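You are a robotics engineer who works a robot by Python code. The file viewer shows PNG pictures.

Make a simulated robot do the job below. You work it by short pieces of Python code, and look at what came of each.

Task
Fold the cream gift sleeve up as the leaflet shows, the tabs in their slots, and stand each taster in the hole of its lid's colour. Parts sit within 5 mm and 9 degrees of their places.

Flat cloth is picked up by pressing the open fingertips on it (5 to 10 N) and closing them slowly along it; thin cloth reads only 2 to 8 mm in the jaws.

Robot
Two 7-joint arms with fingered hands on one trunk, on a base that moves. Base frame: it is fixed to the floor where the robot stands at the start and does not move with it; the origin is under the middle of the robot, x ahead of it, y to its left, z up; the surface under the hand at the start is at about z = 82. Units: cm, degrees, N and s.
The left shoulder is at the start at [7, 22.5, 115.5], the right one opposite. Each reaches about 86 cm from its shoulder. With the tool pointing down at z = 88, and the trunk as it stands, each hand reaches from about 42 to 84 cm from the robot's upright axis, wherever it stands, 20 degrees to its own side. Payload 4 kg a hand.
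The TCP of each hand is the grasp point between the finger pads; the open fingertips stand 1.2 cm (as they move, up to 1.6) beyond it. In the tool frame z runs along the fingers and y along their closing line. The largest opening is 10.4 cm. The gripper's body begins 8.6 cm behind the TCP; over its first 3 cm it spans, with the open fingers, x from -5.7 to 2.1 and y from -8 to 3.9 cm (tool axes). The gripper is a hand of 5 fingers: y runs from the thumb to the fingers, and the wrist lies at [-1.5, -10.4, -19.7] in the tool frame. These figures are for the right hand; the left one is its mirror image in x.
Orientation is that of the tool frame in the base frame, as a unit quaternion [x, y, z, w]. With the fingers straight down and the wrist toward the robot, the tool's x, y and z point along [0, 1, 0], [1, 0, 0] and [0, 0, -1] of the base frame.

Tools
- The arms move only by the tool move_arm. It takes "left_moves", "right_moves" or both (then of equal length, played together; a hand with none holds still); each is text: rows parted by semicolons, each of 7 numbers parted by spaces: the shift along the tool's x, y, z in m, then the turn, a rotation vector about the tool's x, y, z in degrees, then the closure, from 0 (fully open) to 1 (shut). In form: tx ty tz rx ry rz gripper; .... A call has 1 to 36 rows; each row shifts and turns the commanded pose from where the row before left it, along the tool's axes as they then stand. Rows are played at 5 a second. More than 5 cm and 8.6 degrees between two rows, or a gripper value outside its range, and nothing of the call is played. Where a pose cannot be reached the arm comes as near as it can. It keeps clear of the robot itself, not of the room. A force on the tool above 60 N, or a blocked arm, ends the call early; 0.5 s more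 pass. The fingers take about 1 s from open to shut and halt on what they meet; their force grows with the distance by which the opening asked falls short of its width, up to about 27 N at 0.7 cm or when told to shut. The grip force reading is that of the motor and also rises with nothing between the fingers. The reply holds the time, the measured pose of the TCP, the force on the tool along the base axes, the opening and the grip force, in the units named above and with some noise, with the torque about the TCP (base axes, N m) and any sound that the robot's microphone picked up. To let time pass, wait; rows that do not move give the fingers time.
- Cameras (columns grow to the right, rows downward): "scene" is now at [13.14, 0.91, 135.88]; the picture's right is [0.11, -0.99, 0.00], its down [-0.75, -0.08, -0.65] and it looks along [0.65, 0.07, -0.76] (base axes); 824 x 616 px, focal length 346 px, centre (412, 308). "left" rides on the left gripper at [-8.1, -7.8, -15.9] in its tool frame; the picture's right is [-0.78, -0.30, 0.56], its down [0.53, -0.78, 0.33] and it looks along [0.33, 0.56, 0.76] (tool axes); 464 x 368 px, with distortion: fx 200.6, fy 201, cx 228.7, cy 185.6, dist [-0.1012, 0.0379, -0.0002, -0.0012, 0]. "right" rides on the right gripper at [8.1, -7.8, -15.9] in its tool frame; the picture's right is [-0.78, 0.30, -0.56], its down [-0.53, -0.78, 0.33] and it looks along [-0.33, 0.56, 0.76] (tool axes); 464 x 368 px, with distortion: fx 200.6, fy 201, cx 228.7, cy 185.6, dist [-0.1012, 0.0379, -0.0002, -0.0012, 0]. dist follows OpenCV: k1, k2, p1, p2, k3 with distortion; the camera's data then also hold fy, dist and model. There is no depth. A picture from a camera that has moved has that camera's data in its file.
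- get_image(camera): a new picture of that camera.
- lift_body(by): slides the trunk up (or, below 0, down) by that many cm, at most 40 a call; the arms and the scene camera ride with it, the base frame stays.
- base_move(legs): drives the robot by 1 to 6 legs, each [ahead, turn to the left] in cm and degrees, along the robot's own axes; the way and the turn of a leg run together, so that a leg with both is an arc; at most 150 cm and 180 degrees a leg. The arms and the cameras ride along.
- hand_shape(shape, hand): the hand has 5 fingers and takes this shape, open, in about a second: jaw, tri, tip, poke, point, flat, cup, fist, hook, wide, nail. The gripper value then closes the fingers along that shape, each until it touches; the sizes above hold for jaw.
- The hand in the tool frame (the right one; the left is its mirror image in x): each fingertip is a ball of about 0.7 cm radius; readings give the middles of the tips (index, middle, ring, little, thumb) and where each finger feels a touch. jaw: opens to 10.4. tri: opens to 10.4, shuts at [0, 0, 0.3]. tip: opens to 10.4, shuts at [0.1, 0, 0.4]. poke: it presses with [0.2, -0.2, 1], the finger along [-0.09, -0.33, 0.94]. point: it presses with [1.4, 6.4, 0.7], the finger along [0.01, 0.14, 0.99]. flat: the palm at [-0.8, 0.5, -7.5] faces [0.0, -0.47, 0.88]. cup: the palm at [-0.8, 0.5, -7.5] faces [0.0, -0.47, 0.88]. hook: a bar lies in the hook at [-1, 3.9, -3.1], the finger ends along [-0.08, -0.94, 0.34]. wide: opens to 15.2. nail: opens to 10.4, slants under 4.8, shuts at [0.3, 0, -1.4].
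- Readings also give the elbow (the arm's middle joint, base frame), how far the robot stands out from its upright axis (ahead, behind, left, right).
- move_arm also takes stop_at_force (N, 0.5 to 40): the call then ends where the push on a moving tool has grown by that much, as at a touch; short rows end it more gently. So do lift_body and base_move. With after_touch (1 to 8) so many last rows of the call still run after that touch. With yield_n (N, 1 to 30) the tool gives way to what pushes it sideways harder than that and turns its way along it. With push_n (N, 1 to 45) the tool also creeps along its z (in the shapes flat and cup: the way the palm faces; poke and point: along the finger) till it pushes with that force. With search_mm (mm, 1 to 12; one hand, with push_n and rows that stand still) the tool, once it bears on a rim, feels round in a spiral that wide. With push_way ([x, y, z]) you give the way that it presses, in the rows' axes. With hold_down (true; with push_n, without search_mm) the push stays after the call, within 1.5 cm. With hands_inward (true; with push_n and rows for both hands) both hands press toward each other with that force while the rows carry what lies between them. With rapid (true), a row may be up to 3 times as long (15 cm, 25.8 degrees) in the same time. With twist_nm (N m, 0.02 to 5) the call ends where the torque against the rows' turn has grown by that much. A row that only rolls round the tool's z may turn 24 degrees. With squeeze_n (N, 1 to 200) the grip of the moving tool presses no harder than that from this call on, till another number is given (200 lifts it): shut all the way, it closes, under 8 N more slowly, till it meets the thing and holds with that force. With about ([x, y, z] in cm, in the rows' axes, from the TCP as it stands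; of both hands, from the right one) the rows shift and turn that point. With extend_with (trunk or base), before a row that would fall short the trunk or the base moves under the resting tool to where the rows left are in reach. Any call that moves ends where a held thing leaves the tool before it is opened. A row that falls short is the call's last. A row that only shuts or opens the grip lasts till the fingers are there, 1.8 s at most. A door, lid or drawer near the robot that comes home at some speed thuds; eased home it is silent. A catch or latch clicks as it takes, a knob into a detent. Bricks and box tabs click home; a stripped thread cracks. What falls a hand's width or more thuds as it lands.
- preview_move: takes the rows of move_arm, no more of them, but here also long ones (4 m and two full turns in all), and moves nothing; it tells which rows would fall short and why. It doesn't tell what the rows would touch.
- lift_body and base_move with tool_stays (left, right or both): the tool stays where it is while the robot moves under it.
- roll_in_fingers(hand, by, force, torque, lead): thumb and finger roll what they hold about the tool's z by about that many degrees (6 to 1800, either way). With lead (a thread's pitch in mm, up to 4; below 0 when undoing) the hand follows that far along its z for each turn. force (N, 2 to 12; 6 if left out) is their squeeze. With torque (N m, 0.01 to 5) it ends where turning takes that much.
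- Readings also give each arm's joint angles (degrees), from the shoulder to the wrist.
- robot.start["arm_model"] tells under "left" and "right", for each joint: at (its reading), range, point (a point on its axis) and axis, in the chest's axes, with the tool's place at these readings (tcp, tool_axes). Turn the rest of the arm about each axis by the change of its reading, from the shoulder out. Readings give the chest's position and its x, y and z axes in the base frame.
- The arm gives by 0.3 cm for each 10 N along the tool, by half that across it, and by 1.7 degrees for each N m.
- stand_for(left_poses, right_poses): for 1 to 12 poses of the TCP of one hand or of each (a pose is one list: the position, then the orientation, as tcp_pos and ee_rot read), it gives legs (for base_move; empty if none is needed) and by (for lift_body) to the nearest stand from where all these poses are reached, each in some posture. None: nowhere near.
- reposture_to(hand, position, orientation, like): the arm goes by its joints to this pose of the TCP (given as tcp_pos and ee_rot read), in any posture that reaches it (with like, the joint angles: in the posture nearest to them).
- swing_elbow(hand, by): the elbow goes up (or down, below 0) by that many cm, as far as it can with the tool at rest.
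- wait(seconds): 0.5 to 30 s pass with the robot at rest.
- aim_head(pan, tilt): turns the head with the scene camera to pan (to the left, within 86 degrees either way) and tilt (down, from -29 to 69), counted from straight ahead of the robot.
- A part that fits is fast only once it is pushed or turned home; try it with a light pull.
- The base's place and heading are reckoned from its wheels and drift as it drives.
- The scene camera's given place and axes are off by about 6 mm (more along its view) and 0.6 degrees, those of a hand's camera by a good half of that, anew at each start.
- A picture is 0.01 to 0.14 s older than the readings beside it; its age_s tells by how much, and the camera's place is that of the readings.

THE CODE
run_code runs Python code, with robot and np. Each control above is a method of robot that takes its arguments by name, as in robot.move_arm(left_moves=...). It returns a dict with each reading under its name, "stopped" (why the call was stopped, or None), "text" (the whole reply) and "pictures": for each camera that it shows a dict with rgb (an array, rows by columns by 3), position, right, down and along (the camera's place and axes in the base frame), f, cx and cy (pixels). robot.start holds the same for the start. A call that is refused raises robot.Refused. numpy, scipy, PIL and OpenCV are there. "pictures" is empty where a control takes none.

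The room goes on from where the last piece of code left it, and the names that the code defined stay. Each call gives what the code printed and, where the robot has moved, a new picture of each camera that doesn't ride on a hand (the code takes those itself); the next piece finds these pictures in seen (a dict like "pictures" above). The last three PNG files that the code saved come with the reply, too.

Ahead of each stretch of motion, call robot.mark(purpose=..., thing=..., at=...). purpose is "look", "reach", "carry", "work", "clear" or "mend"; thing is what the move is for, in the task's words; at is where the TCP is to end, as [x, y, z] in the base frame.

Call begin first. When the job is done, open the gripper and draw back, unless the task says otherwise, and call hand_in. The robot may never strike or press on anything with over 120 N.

Request:
begin()

```text
The code runs in /workdir/runs/start0.
time_s: 0.0
left_tcp_pos: [52.25, 31.68, 112.33]
left_ee_rot: [0.708, 0.706, 0.0, 0.0]
left_contact_force: [0.8, 0.1, 0.3]
left_wrist_torque: [-0.02, 0.0, -0.02]
left_width: 10.37
left_grasp_force: 0.0
left_shape: jaw
left_fingertips: [[-0.56, 5.85, 0.33], [1.14, 5.92, 0.41], [2.78, 5.99, 0.01], [4.31, 5.64, -1.88], [-0.03, -5.92, 0.18]]
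left_joint angles: [65.5, 49.2, -21.6, 110.1, 59.3, -112.5, 31.8]
left_elbow: [27.79, 47.21, 107.98]
right_tcp_pos: [60.33, -9.72, 104.65]
right_ee_rot: [0.707, 0.707, -0.001, -0.001]
right_contact_force: [-0.7, 0.2, -0.6]
right_wrist_torque: [0.01, 0.0, -0.02]
right_width: 10.37
right_grasp_force: 0.1
right_shape: jaw
right_fingertips: [[0.6, 5.78, 0.3], [-1.06, 5.88, 0.43], [-2.81, 5.86, 0.0], [-4.33, 5.74, -1.94], [-0.01, -5.82, 0.18]]
right_joint angles: [80.9, 28.1, -61.9, 97.8, 50.9, -96.5, 57.2]
right_elbow: [36.58, -36.38, 111.74]
trunk travel left (down, up): [-65.0, 29.0]
robot x, y, heading: [0.09, 0.04, -0.1]
stands out: [67.9, 27.0, 55.1, 44.1]
chest position: [0.0, -0.02, 115.64]
chest axes: [[1.0, 0.0, -0.0002], [0.0, 1.0, -0.0001], [0.0002, 0.0001, 1.0]]
head pan, tilt: [6.3, 49.1]
at 0 s; pictures: scene
```

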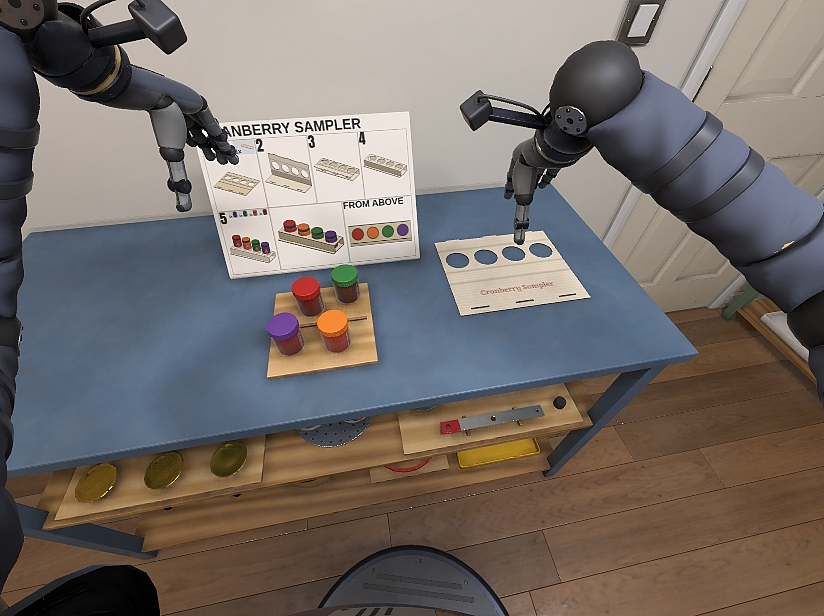

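```python
from PIL import Image
import cv2, json
print(robot.start.keys())
P={}
for c in ['scene','left','right']:
    r=robot.get_image(camera=c)
    p=r['pictures'][c]; P[c]=p
    print(c,{k:v for k,v in p.items() if k!='rgb'})
    Image.fromarray(p['rgb']).save(f'{c}0.png')
def crop(p,x0,y0,x1,y1,s,name):
    im=Image.fromarray(p['rgb']).crop((x0,y0,x1,y1)).resize((int((x1-x0)*s),int((y1-y0)*s)),Image.BICUBIC); im.save(name)
crop(P['scene'],190,100,430,290,5,'a.png')
crop(P['left'],0,0,464,368,2.5,'b.png')
crop(P['right'],0,0,464,368,2.5,'c.png')
print(robot.start['arm_model'])
```

```text
dict_keys(['stopped', 'text', 'time_s', 'left_tcp_pos', 'left_ee_rot', 'left_contact_force', 'left_wrist_torque', 'left_width', 'left_grasp_force', 'left_shape', 'left_fingertips', 'left_joint angles', 'left_elbow', 'right_tcp_pos', 'right_ee_rot', 'right_contact_force', 'right_wrist_torque', 'right_width', 'right_grasp_force', 'right_shape', 'right_fingertips', 'right_joint angles', 'right_elbow', 'trunk travel left (down, up)', 'robot x, y, heading', 'stands out', 'chest position', 'chest axes', 'head pan, tilt', 'pictures', 'arm_model'])
scene {'position': array([ 13.14,   0.91, 135.88]), 'right': array([ 1.103e-01, -9.939e-01,  1.000e-04]), 'down': array([-0.7516, -0.0835, -0.6543]), 'along': array([ 0.6503,  0.0721, -0.7562]), 'f': 345.7, 'cx': 412.0, 'cy': 308.0, 'age_s': 0.026}
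left {'position': array([ 44.44,  23.39, 128.3 ]), 'right': array([-0.297 , -0.7759, -0.5565]), 'down': array([-0.7761,  0.5357, -0.3328]), 'along': array([ 0.5564,  0.333 , -0.7612]), 'f': 200.6, 'cx': 228.7, 'cy': 185.6, 'fy': 201.0, 'dist': array([-0.1012,  0.0379, -0.0002, -0.0012,  0.    ]), 'model': 'radial', 'age_s': 0.046}
right {'position': array([ 52.49,  -1.55, 120.6 ]), 'right': array([ 0.2952, -0.7766,  0.5567]), 'down': array([-0.7773, -0.534 , -0.3327]), 'along': array([ 0.5555, -0.3345, -0.7612]), 'f': 200.6, 'cx': 228.7, 'cy': 185.6, 'fy': 201.0, 'dist': array([-0.1012,  0.0379, -0.0002, -0.0012,  0.    ]), 'model': 'radial', 'age_s': 0.033}
{'left': {'at': [65.45, 49.21, -21.61, 110.1, 59.31, -112.51, 31.76], 'range': [[-66.0, 170.0], [-23.0, 147.0], [-147.0, 147.0], [2.0, 144.0], [-164.0, 164.0], [-115.0, 115.0], [-172.0, 172.0]], 'point': [[6.98, 15.49, 0.01], [6.98, 22.49, 0.01], [12.86, 29.99, -2.67], [27.87, 46.99, -7.48], [33.36, 43.43, 0.24], [41.72, 33.18, 16.65], [45.03, 33.18, 12.26]], 'axis': [[0.0, -1.0, -0.0001], [0.4153, -0.0001, 0.9097], [-0.5943, -0.7572, 0.2712], [0.4874, -0.6073, -0.6275], [-0.3966, 0.4862, -0.7786], [-0.4202, -0.8503, -0.3169], [-0.6021, -0.0001, 0.7984]], 'slides': [False, False, False, False, False, False, False], 'tcp': [52.17, 31.68, -3.07], 'tool_axes': [[0.0, 1.0, 0.0], [1.0, 0.0, 0.0003], [0.0003, 0.0, -1.0]]}, 'right': {'at': [80.88, 28.1, -61.89, 97.79, 50.94, -96.53, 57.17], 'range': [[-66.0, 170.0], [-23.0, 147.0], [-147.0, 147.0], [2.0, 144.0], [-164.0, 164.0], [-115.0, 115.0], [-172.0, 172.0]], 'point': [[6.98, -15.51, 0.01], [6.98, -22.51, 0.01], [15.6, -27.17, -1.38], [36.69, -36.5, -3.81], [42.14, -28.94, 0.14], [49.78, -11.34, 8.88], [53.09, -11.34, 4.49]], 'axis': [[0.0, -1.0, -0.0001], [-0.1583, 0.0001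, -0.9874], [0.871, -0.471, -0.1397], [-0.0795, -0.4157, 0.906], [0.3623, 0.8347, 0.4148], [0.671, -0.5424, 0.5055], [0.6015, -0.0003, -0.7989]], 'slides': [False, False, False, False, False, False, False], 'tcp': [60.21, -9.85, -10.85], 'tool_axes': [[0.0004, 1.0, -0.0001], [1.0, -0.0004, -0.0004], [-0.0004, -0.0001, -1.0]]}}
at 0 s; pictures: a.png, b.png, c.png
```

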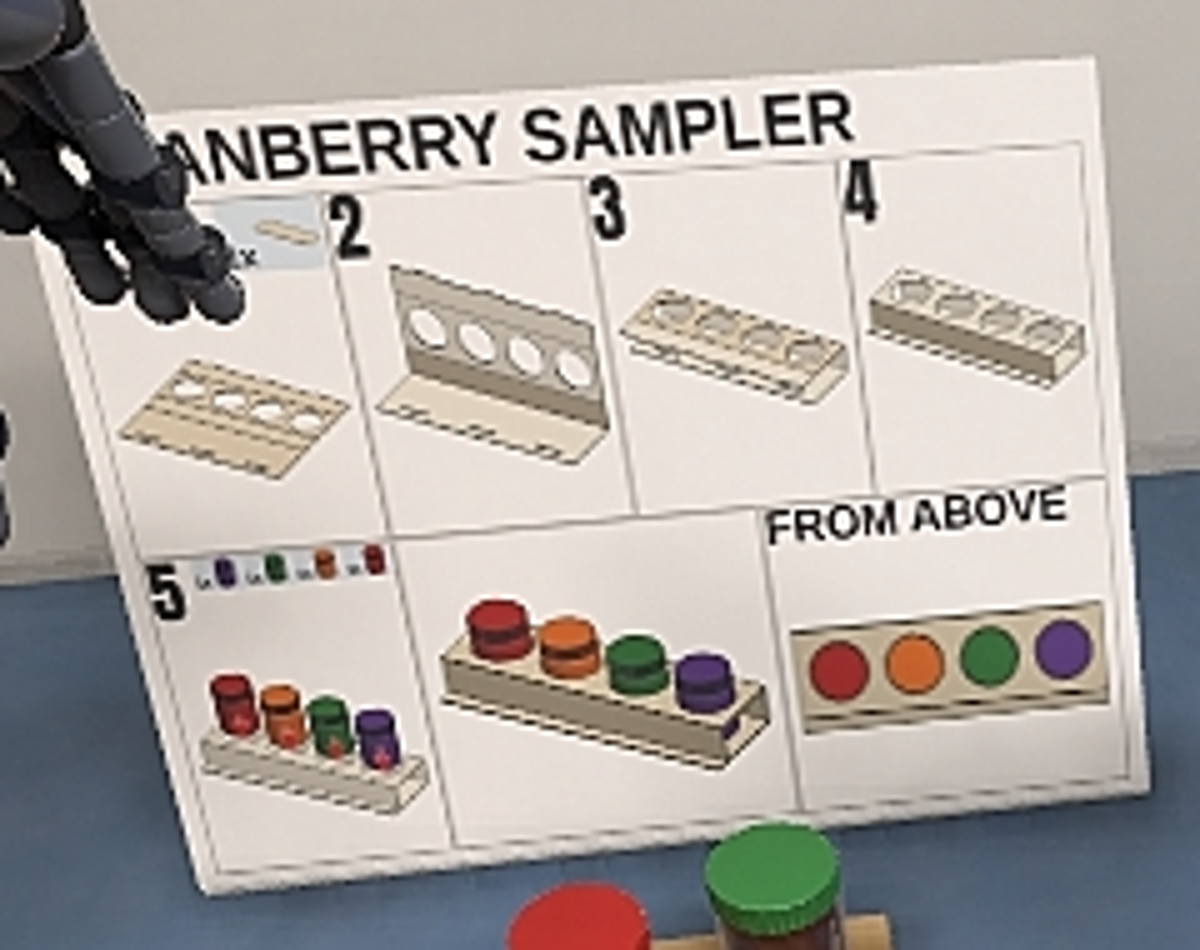

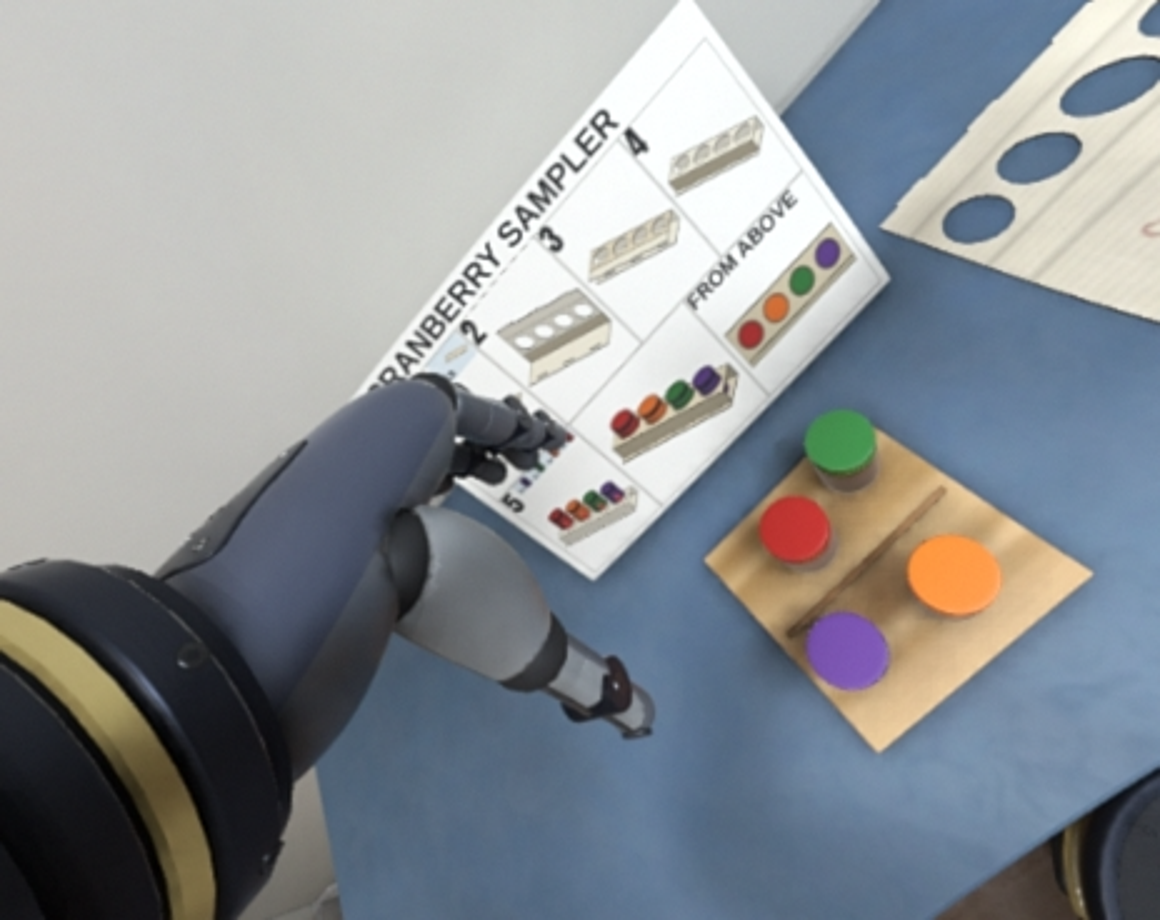

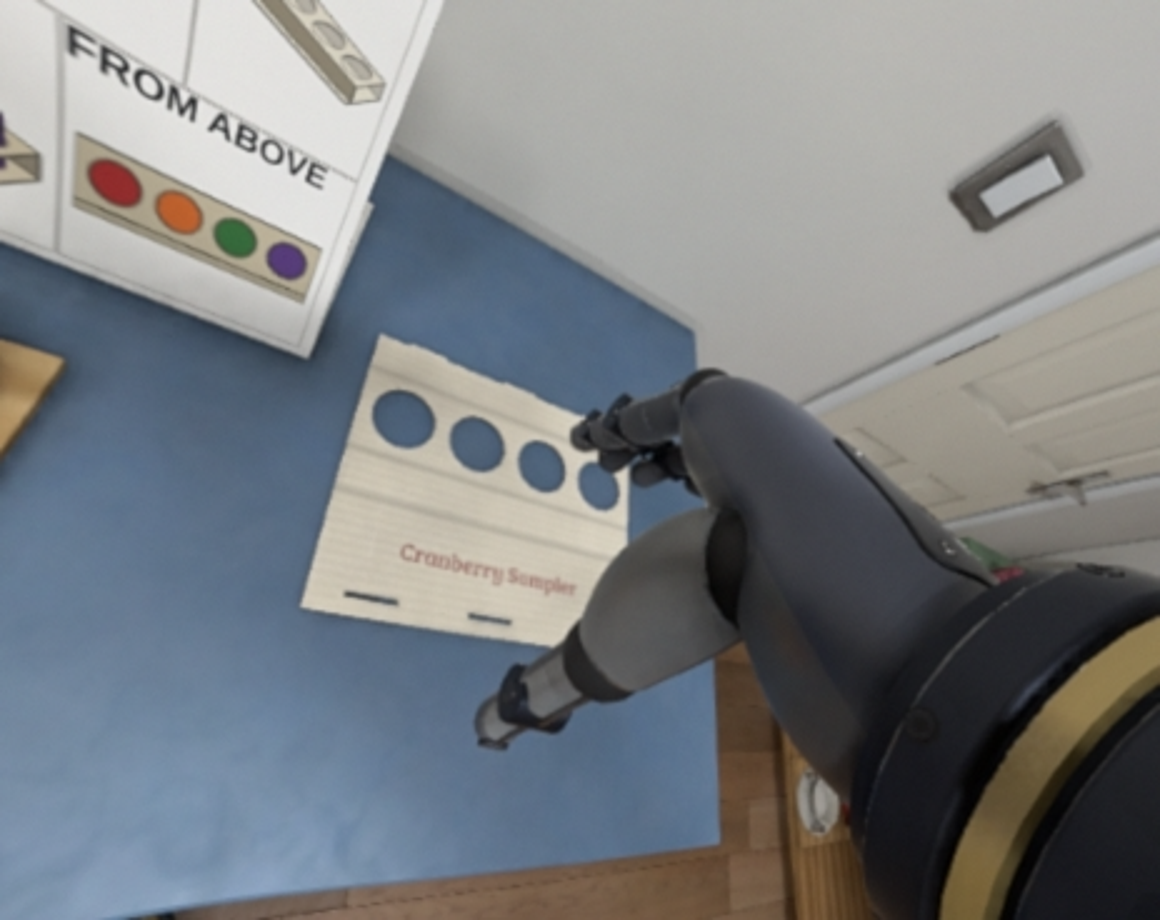

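```python
def grab(c,n=4):
    ims=[]
    for i in range(n):
        p=robot.get_image(camera=c)['pictures'][c]; ims.append(p['rgb'].astype(float))
    q=dict(p); q['rgb']=np.clip(np.mean(ims,0),0,255).astype(np.uint8); return q
S0=grab('scene',8); L0=grab('left',8); R0=grab('right',8)
crop(S0,420,215,600,325,7,'a.png')
crop(R0,110,120,270,270,7,'b.png')
crop(L0,340,0,464,140,7,'c.png')
```

```text
at 0 s; pictures: a.png, b.png, c.png
```

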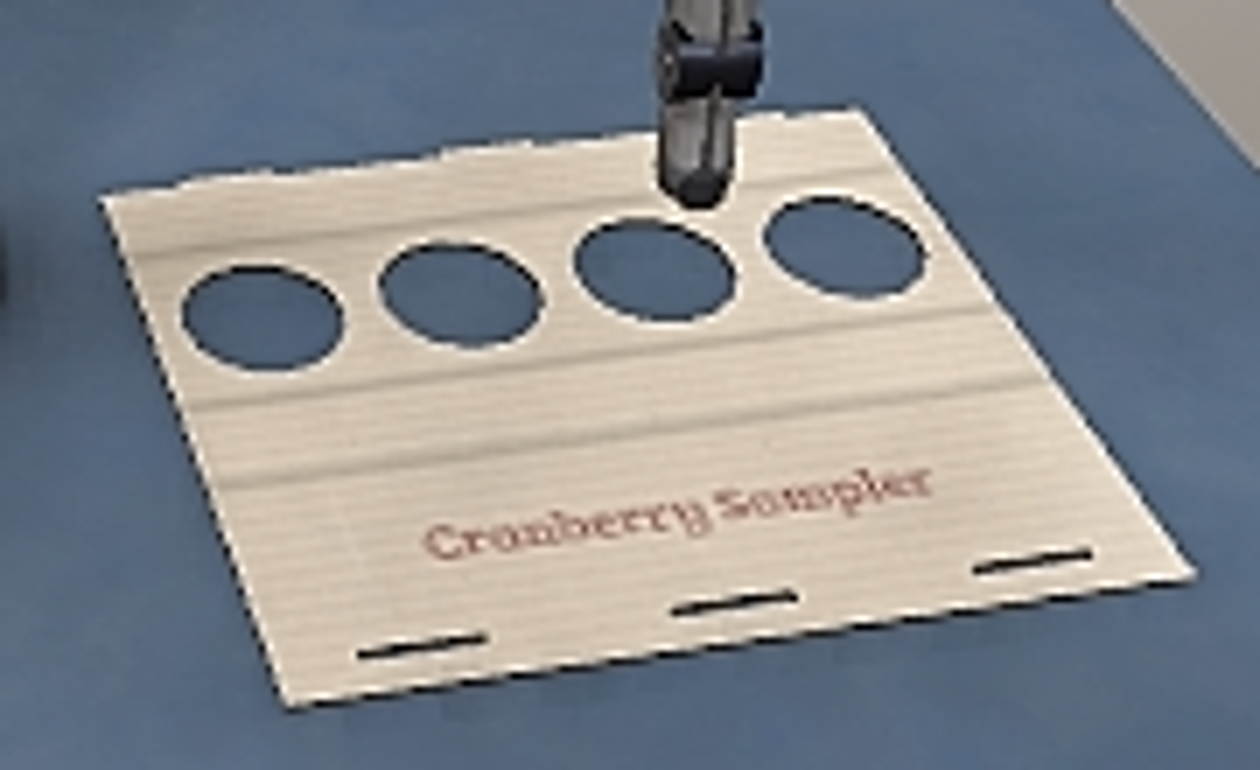

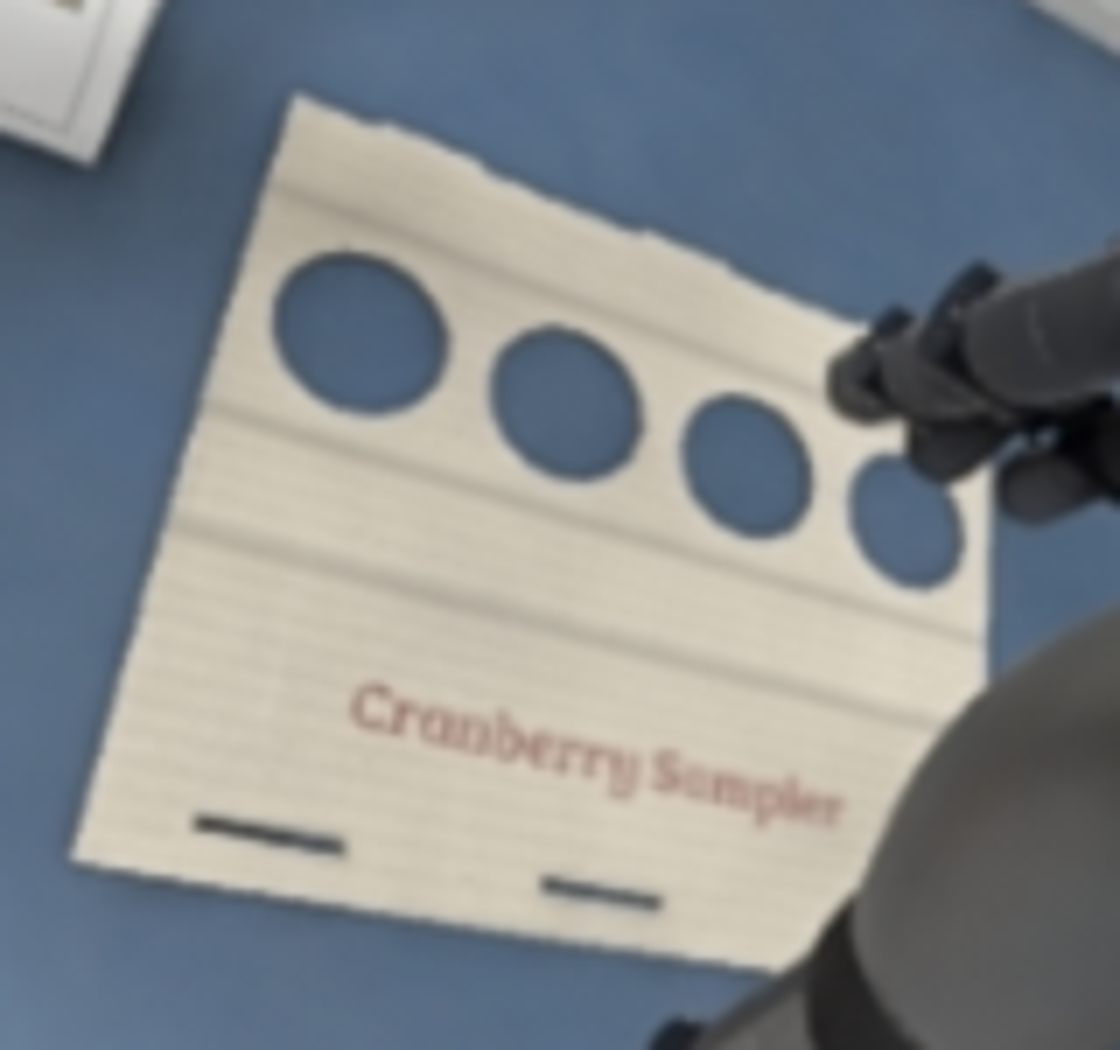

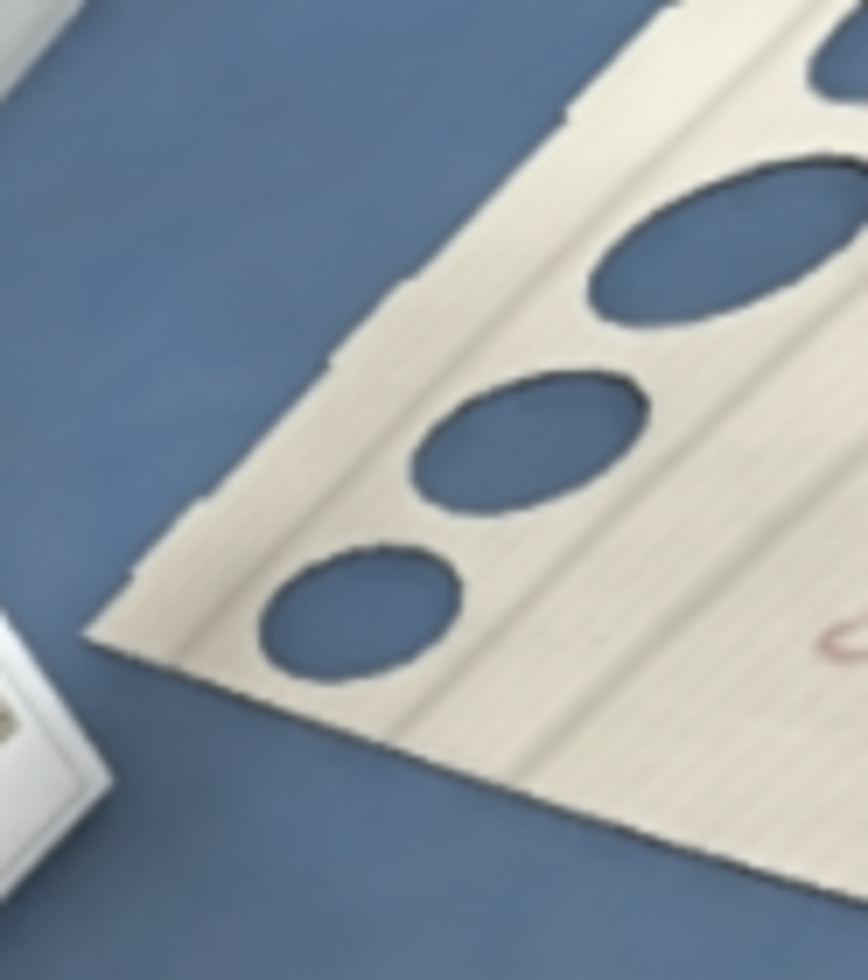

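```python
from scipy.spatial.transform import Rotation as Rot
from scipy.optimize import least_squares
np.set_printoptions(precision=2,suppress=True,linewidth=160)
def ray(p,u,v):
    fy=p.get('fy',p['f'])
    if 'dist' in p:
        K=np.array([[p['f'],0,p['cx']],[0,fy,p['cy']],[0,0,1]])
        x,y=cv2.undistortPointsIter(np.array([[[u,v]]],float),K,np.array(p['dist'],float),None,None,(3,100,1e-9))[0,0]
    else:
        x,y=(u-p['cx'])/p['f'],(v-p['cy'])/fy
    d=np.array(p['along'])+x*np.array(p['right'])+y*np.array(p['down'])
    return np.array(p['position'],float),d/np.linalg.norm(d)
def proj(p,X):
    X=np.atleast_2d(np.array(X,float))-p['position']
    z=X@p['along']; x=X@p['right']/z; y=X@p['down']/z
    if 'dist' in p:
        k1,k2,p1,p2,k3=p['dist']; r2=x*x+y*y; k=1+k1*r2+k2*r2*r2+k3*r2**3
        x,y=x*k+2*p1*x*y+p2*(r2+2*x*x), y*k+p1*(r2+2*y*y)+2*p2*x*y
    return np.stack([p['cx']+p['f']*x,p['cy']+p.get('fy',p['f'])*y],1)
def onz(p,u,v,z):
    o,d=ray(p,u,v); return o+d*(z-o[2])/d[2]
def tri(obs):
    A=np.zeros((3,3));b=np.zeros(3);rs=[]
    for p,u,v in obs:
        o,d=ray(p,u,v);M=np.eye(3)-np.outer(d,d);A+=M;b+=M@o;rs.append((o,M))
    X=np.linalg.solve(A,b); return X,[round(float(np.linalg.norm(M@(X-o))),2) for o,M in rs]
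s=lambda X,Y:(S0,420+X/7,215+Y/7)
r_=lambda X,Y:(R0,110+X/7,120+Y/7)
l_=lambda X,Y:(L0,340+X/7,0+Y/7)
pts={'farL':[s(100,198),r_(296,92),l_(80,633)],
'nearL':[s(287,708),r_(70,860)],
'h1':[s(263,318),r_(361,333),l_(360,614)],
'h2':[s(461,294),r_(566,404),l_(530,443)],
'h3':[s(655,270),r_(747,466)],
'h4':[s(845,247),r_(906,521)],
'slot1':[s(422,646),r_(269,835)],
'slot2':[s(734,604),r_(602,893)],
}
for k,v in pts.items(): print(k,*tri(v),[onz(*o,82.2) for o in v])
def ortho(p,x0,x1,y0,y1,z,res=40):
    xs=np.arange(x1,x0,-1/res); ys=np.arange(y1,y0,-1/res)
    X,Y=np.meshgrid(xs,ys,indexing='ij')
    uv=proj(p,np.stack([X.ravel(),Y.ravel(),np.full(X.size,z)],1)).reshape(*X.shape,2).astype(np.float32)-0.5
    im=cv2.remap(p['rgb'],uv[...,0],uv[...,1],cv2.INTER_CUBIC).copy()
    for x in range(int(np.ceil(x0)),int(x1)+1):
        if x%5==0:
            r=int((x1-x)*res); cv2.line(im,(0,r),(15,r),(255,255,0),1); cv2.putText(im,str(x),(16,r+4),0,0.5,(255,255,0),1)
    for y in range(int(np.ceil(y0)),int(y1)+1):
        if y%5==0:
            c=int((y1-y)*res); cv2.line(im,(c,0),(c,15),(255,255,0),1); cv2.putText(im,str(y),(c-8,30),0,0.5,(255,255,0),1)
    return im
Image.fromarray(ortho(S0,50,85,-35,5,82.2,25)).save('a.png')
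Image.fromarray(ortho(R0,50,85,-35,5,82.2,25)).save('b.png')
Image.fromarray(ortho(S0,30,100,-55,60,82,10)).save('c.png')
```

```text
farL [79.76  2.92 83.19] [0.17, 0.12, 0.18] [array([80.75,  2.91, 82.2 ]), array([80.48,  3.16, 82.2 ]), array([80.75,  2.34, 82.2 ])]
nearL [57.66 -3.67 82.89] [0.28, 0.28] [array([58.24, -4.01, 82.2 ]), array([57.77, -3.42, 82.2 ])]
h1 [73.89 -2.68 83.25] [0.17, 0.18, 0.06] [array([75.05, -2.91, 82.2 ]), array([74.47, -2.53, 82.2 ]), array([74.66, -3.32, 82.2 ])]
h2 [75.67 -9.07 83.31] [0.22, 0.24, 0.02] [array([77. , -9.5, 82.2]), array([76.35, -9.04, 82.2 ]), array([76.46, -9.89, 82.2 ])]
h3 [ 77.76 -15.53  83.07] [0.26, 0.26] [array([ 78.97, -16.08,  82.2 ]), array([ 78.25, -15.57,  82.2 ])]
h4 [ 79.77 -22.04  82.93] [0.28, 0.28] [array([ 80.92, -22.66,  82.2 ]), array([ 80.14, -22.12,  82.2 ])]
slot1 [60.23 -7.49 83.08] [0.27, 0.27] [array([61.05, -7.91, 82.2 ]), array([60.41, -7.35, 82.2 ])]
slot2 [ 62.97 -16.62  82.87] [0.33, 0.33] [array([ 63.75, -17.19,  82.2 ]), array([ 63.1 , -16.53,  82.2 ])]
at 0 s; pictures: a.png, b.png, c.png
```

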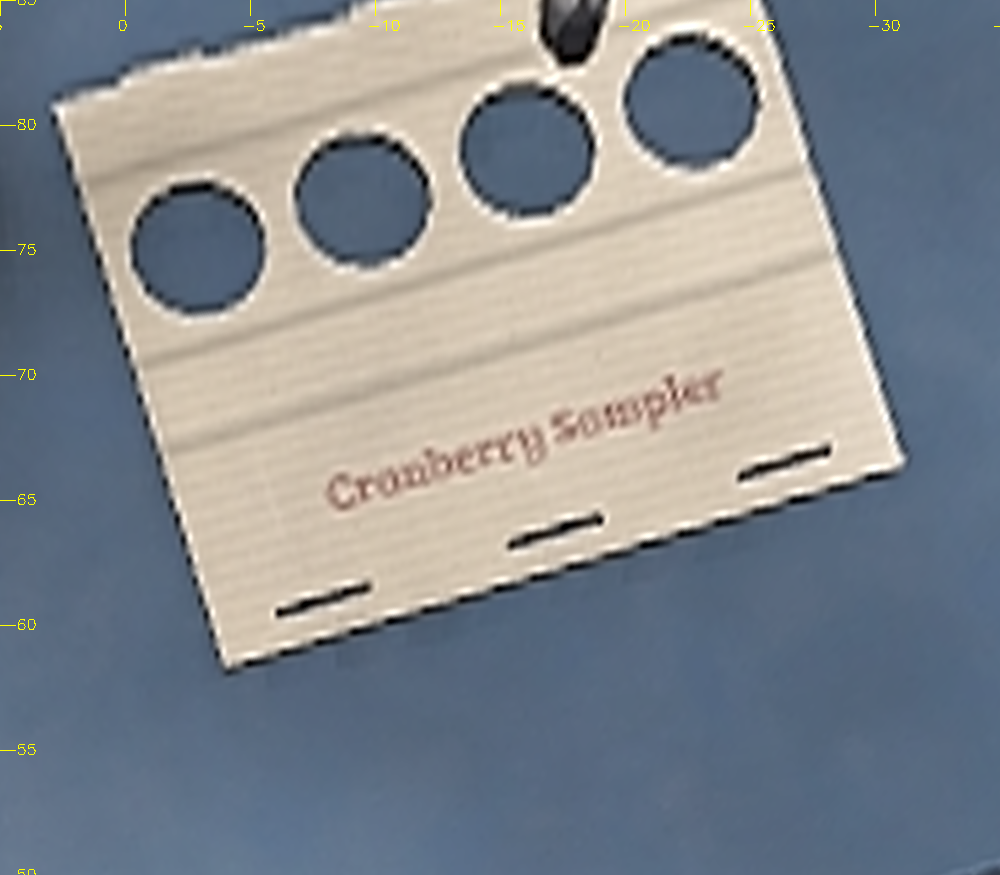

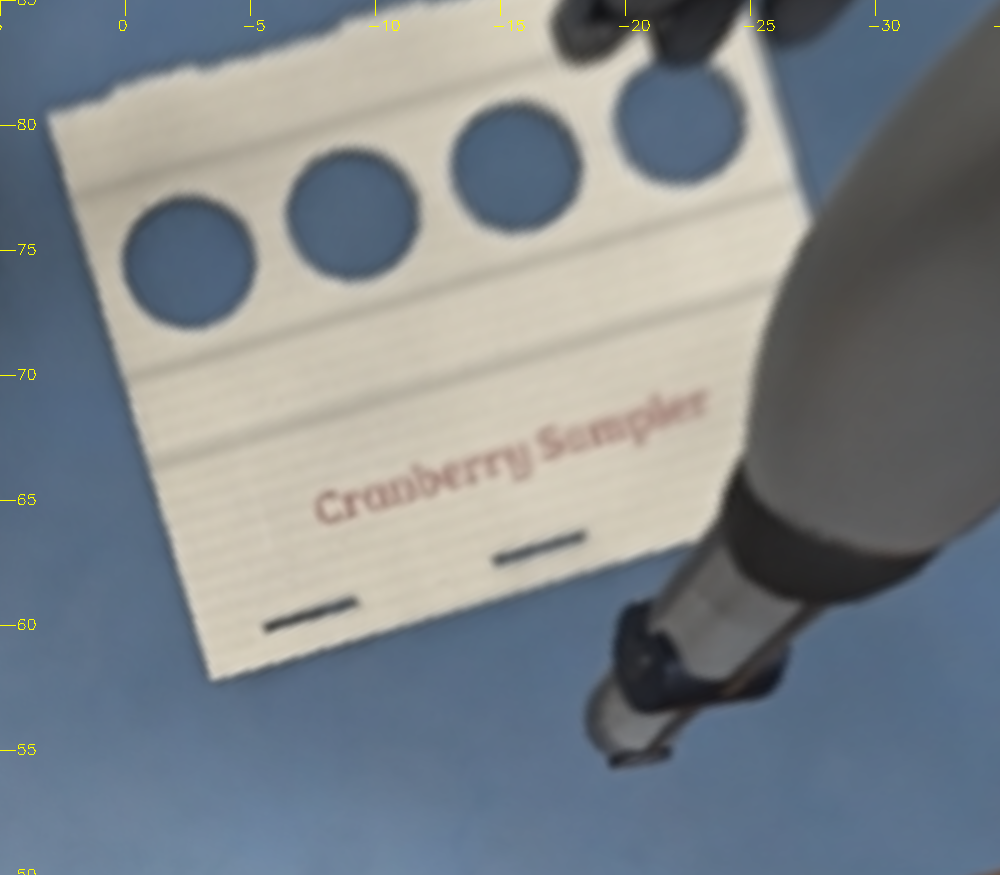

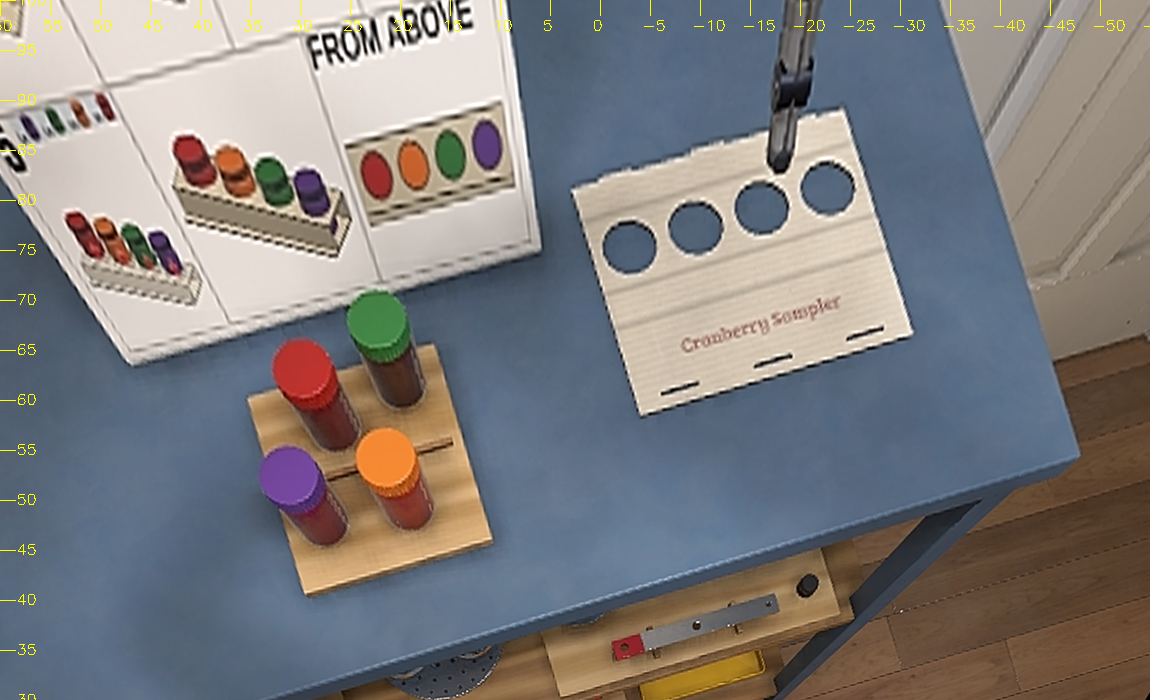

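```python
crop(S0,130,80,260,220,8,'a.png')
crop(R0,170,130,330,320,6,'b.png')
crop(L0,185,35,360,240,6,'c.png')
```

```text
at 0 s; pictures: a.png, b.png, c.png
```

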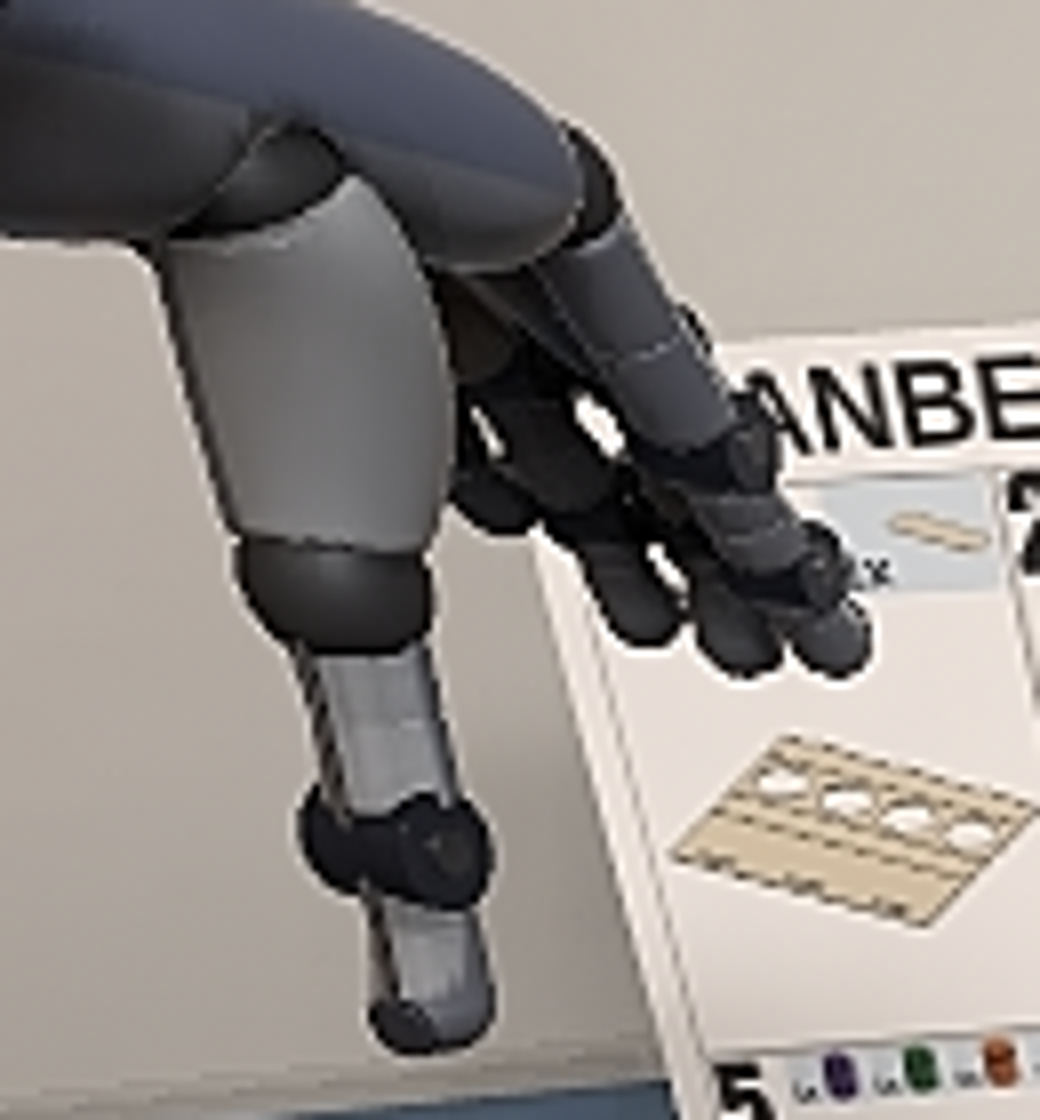

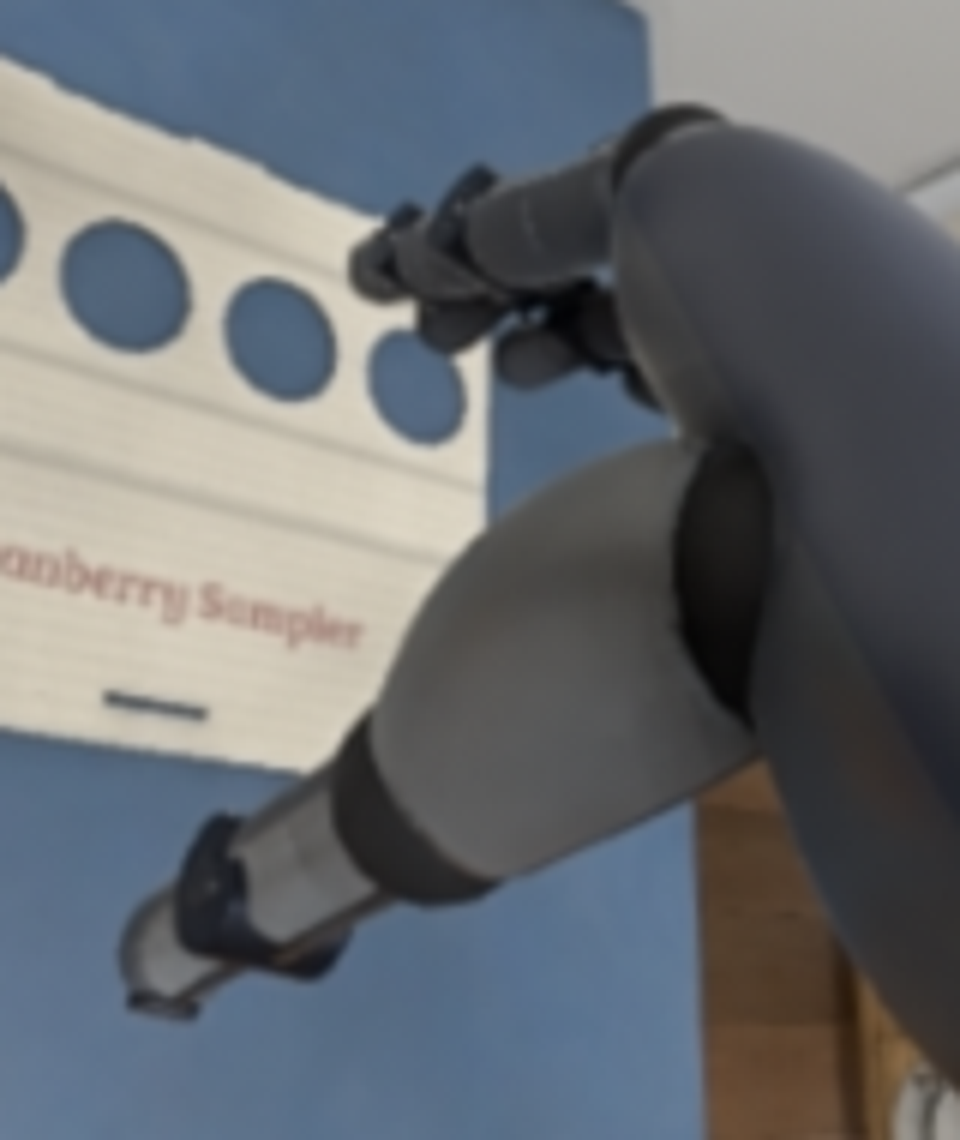

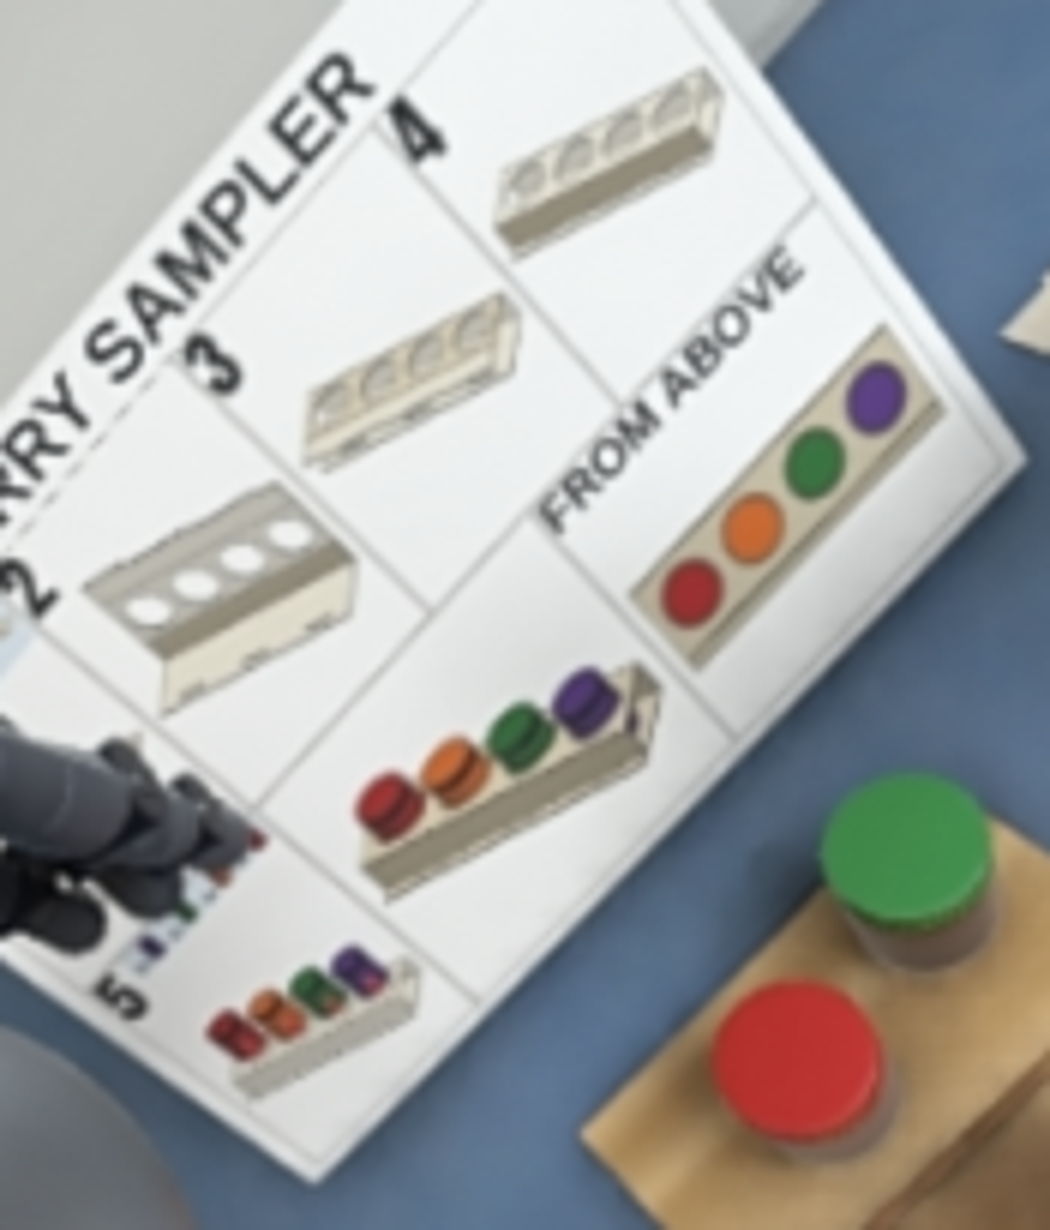

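```python
AM=robot.start['arm_model']
def fk(hand,q,full=False):
    m=AM[hand]; R=np.eye(3); t=np.zeros(3); pts=[]; axs=[]
    for i in range(7):
        a=np.array(m['axis'][i]); a/=np.linalg.norm(a); p=np.array(m['point'][i])
        pts.append(R@p+t); axs.append(R@a)
        Ri=Rot.from_rotvec(a*np.radians(q[i]-m['at'][i])).as_matrix()
        t=R@(p-Ri@p)+t; R=R@Ri
    X=R@np.array(m['tcp'])+t; T=R@np.array(m['tool_axes']).T
    return (X,T,np.array(pts),np.array(axs)) if full else (X,T)
def ik(hand,X,T,q0=None,margin=3,wreg=0.002):
    m=AM[hand]; rg=np.array(m['range']); q0=np.array(m['at'] if q0 is None else q0,float)
    lo,hi=rg[:,0]+margin,rg[:,1]-margin; q=np.clip(q0,lo,hi)
    for it in range(150):
        x,R,pts,axs=fk(hand,q,True)
        e=np.r_[X-x,Rot.from_matrix(T@R.T).as_rotvec()*20]
        if np.linalg.norm(e)<0.02: break
        J=np.vstack([np.cross(axs,x-pts).T,axs.T*20])
        free=np.ones(7,bool)
        for k in range(3):
            Jf=J*free; dq=np.degrees(Jf.T@np.linalg.solve(Jf@Jf.T+4*np.eye(6),e))
            bad=((q<=lo+1e-6)&(dq<0))|((q>=hi-1e-6)&(dq>0))
            if not bad.any(): break
            free&=~bad
        dq*=min(1,8/np.abs(dq).max()) if np.abs(dq).max()>0 else 0
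        q=np.clip(q+dq,lo,hi)
    x,R,pts,axs=fk(hand,q,True)
    return q,float(np.linalg.norm(X-x)),float(np.degrees(Rot.from_matrix(T@R.T).magnitude())),pts
for h in ['left','right']: print(fk(h,robot.start[h+'_joint angles']))
b=lambda X,Y:(L0,X/2.5,Y/2.5)
for k,o in {'green':[(S0,344.7,273.7),b(841,441)],'red':[(S0,305.8,286.3),b(795,529)],'orange':[(S0,332.5,319.8),b(954,573)],'purple':[(S0,282.7,323.3),b(848,650)],
 'boardNL':[(S0,267.5,377),b(879,750)],'boardNR':[(S0,378,362),b(1092,573)],'leafBR':[(S0,420,258.5),b(888,281),(R0,306/2.5,357/2.5)],'leafBL':[(S0,231,278.5),b(594,579)],'leafTR':[(S0,409,111.5),b(688,-4)]}.items(): print(k,*tri(o))
for uv in [(697,354),(15,475),(556,184),(350,412)]: print(onz(S0,*uv,82.5))
```

```text
(array([52.18, 31.67, -3.02]), array([[-0.,  1.,  0.],
       [ 1.,  0., -0.],
       [-0.,  0., -1.]]))
(array([ 60.23,  -9.84, -10.83]), array([[ 0.,  1.,  0.],
       [ 1., -0.,  0.],
       [ 0.,  0., -1.]]))
green [59.97 19.05 89.95] [0.1, 0.1]
red [55.85 25.35 89.98] [0.17, 0.17]
orange [48.51 18.39 90.01] [0.09, 0.09]
purple [47.04 26.55 89.83] [0.22, 0.22]
boardNL [40.58 28.89 82.63] [0.34, 0.34]
boardNR [45.74 10.61 82.39] [0.09, 0.09]
leafBR [73.87  6.01 83.11] [0.25, 0.12, 0.23]
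leafBL [63.63 46.34 82.26] [0.51, 0.51]
leafTR [ 87.57   9.84 109.04] [0.26, 0.26]
[ 53.73 -47.1   82.5 ]
[21.13 59.31 82.5 ]
[112.01 -31.02  82.5 ]
[35.79 13.53 82.5 ]
at 0 s; pictures: none, as the robot has not moved
```

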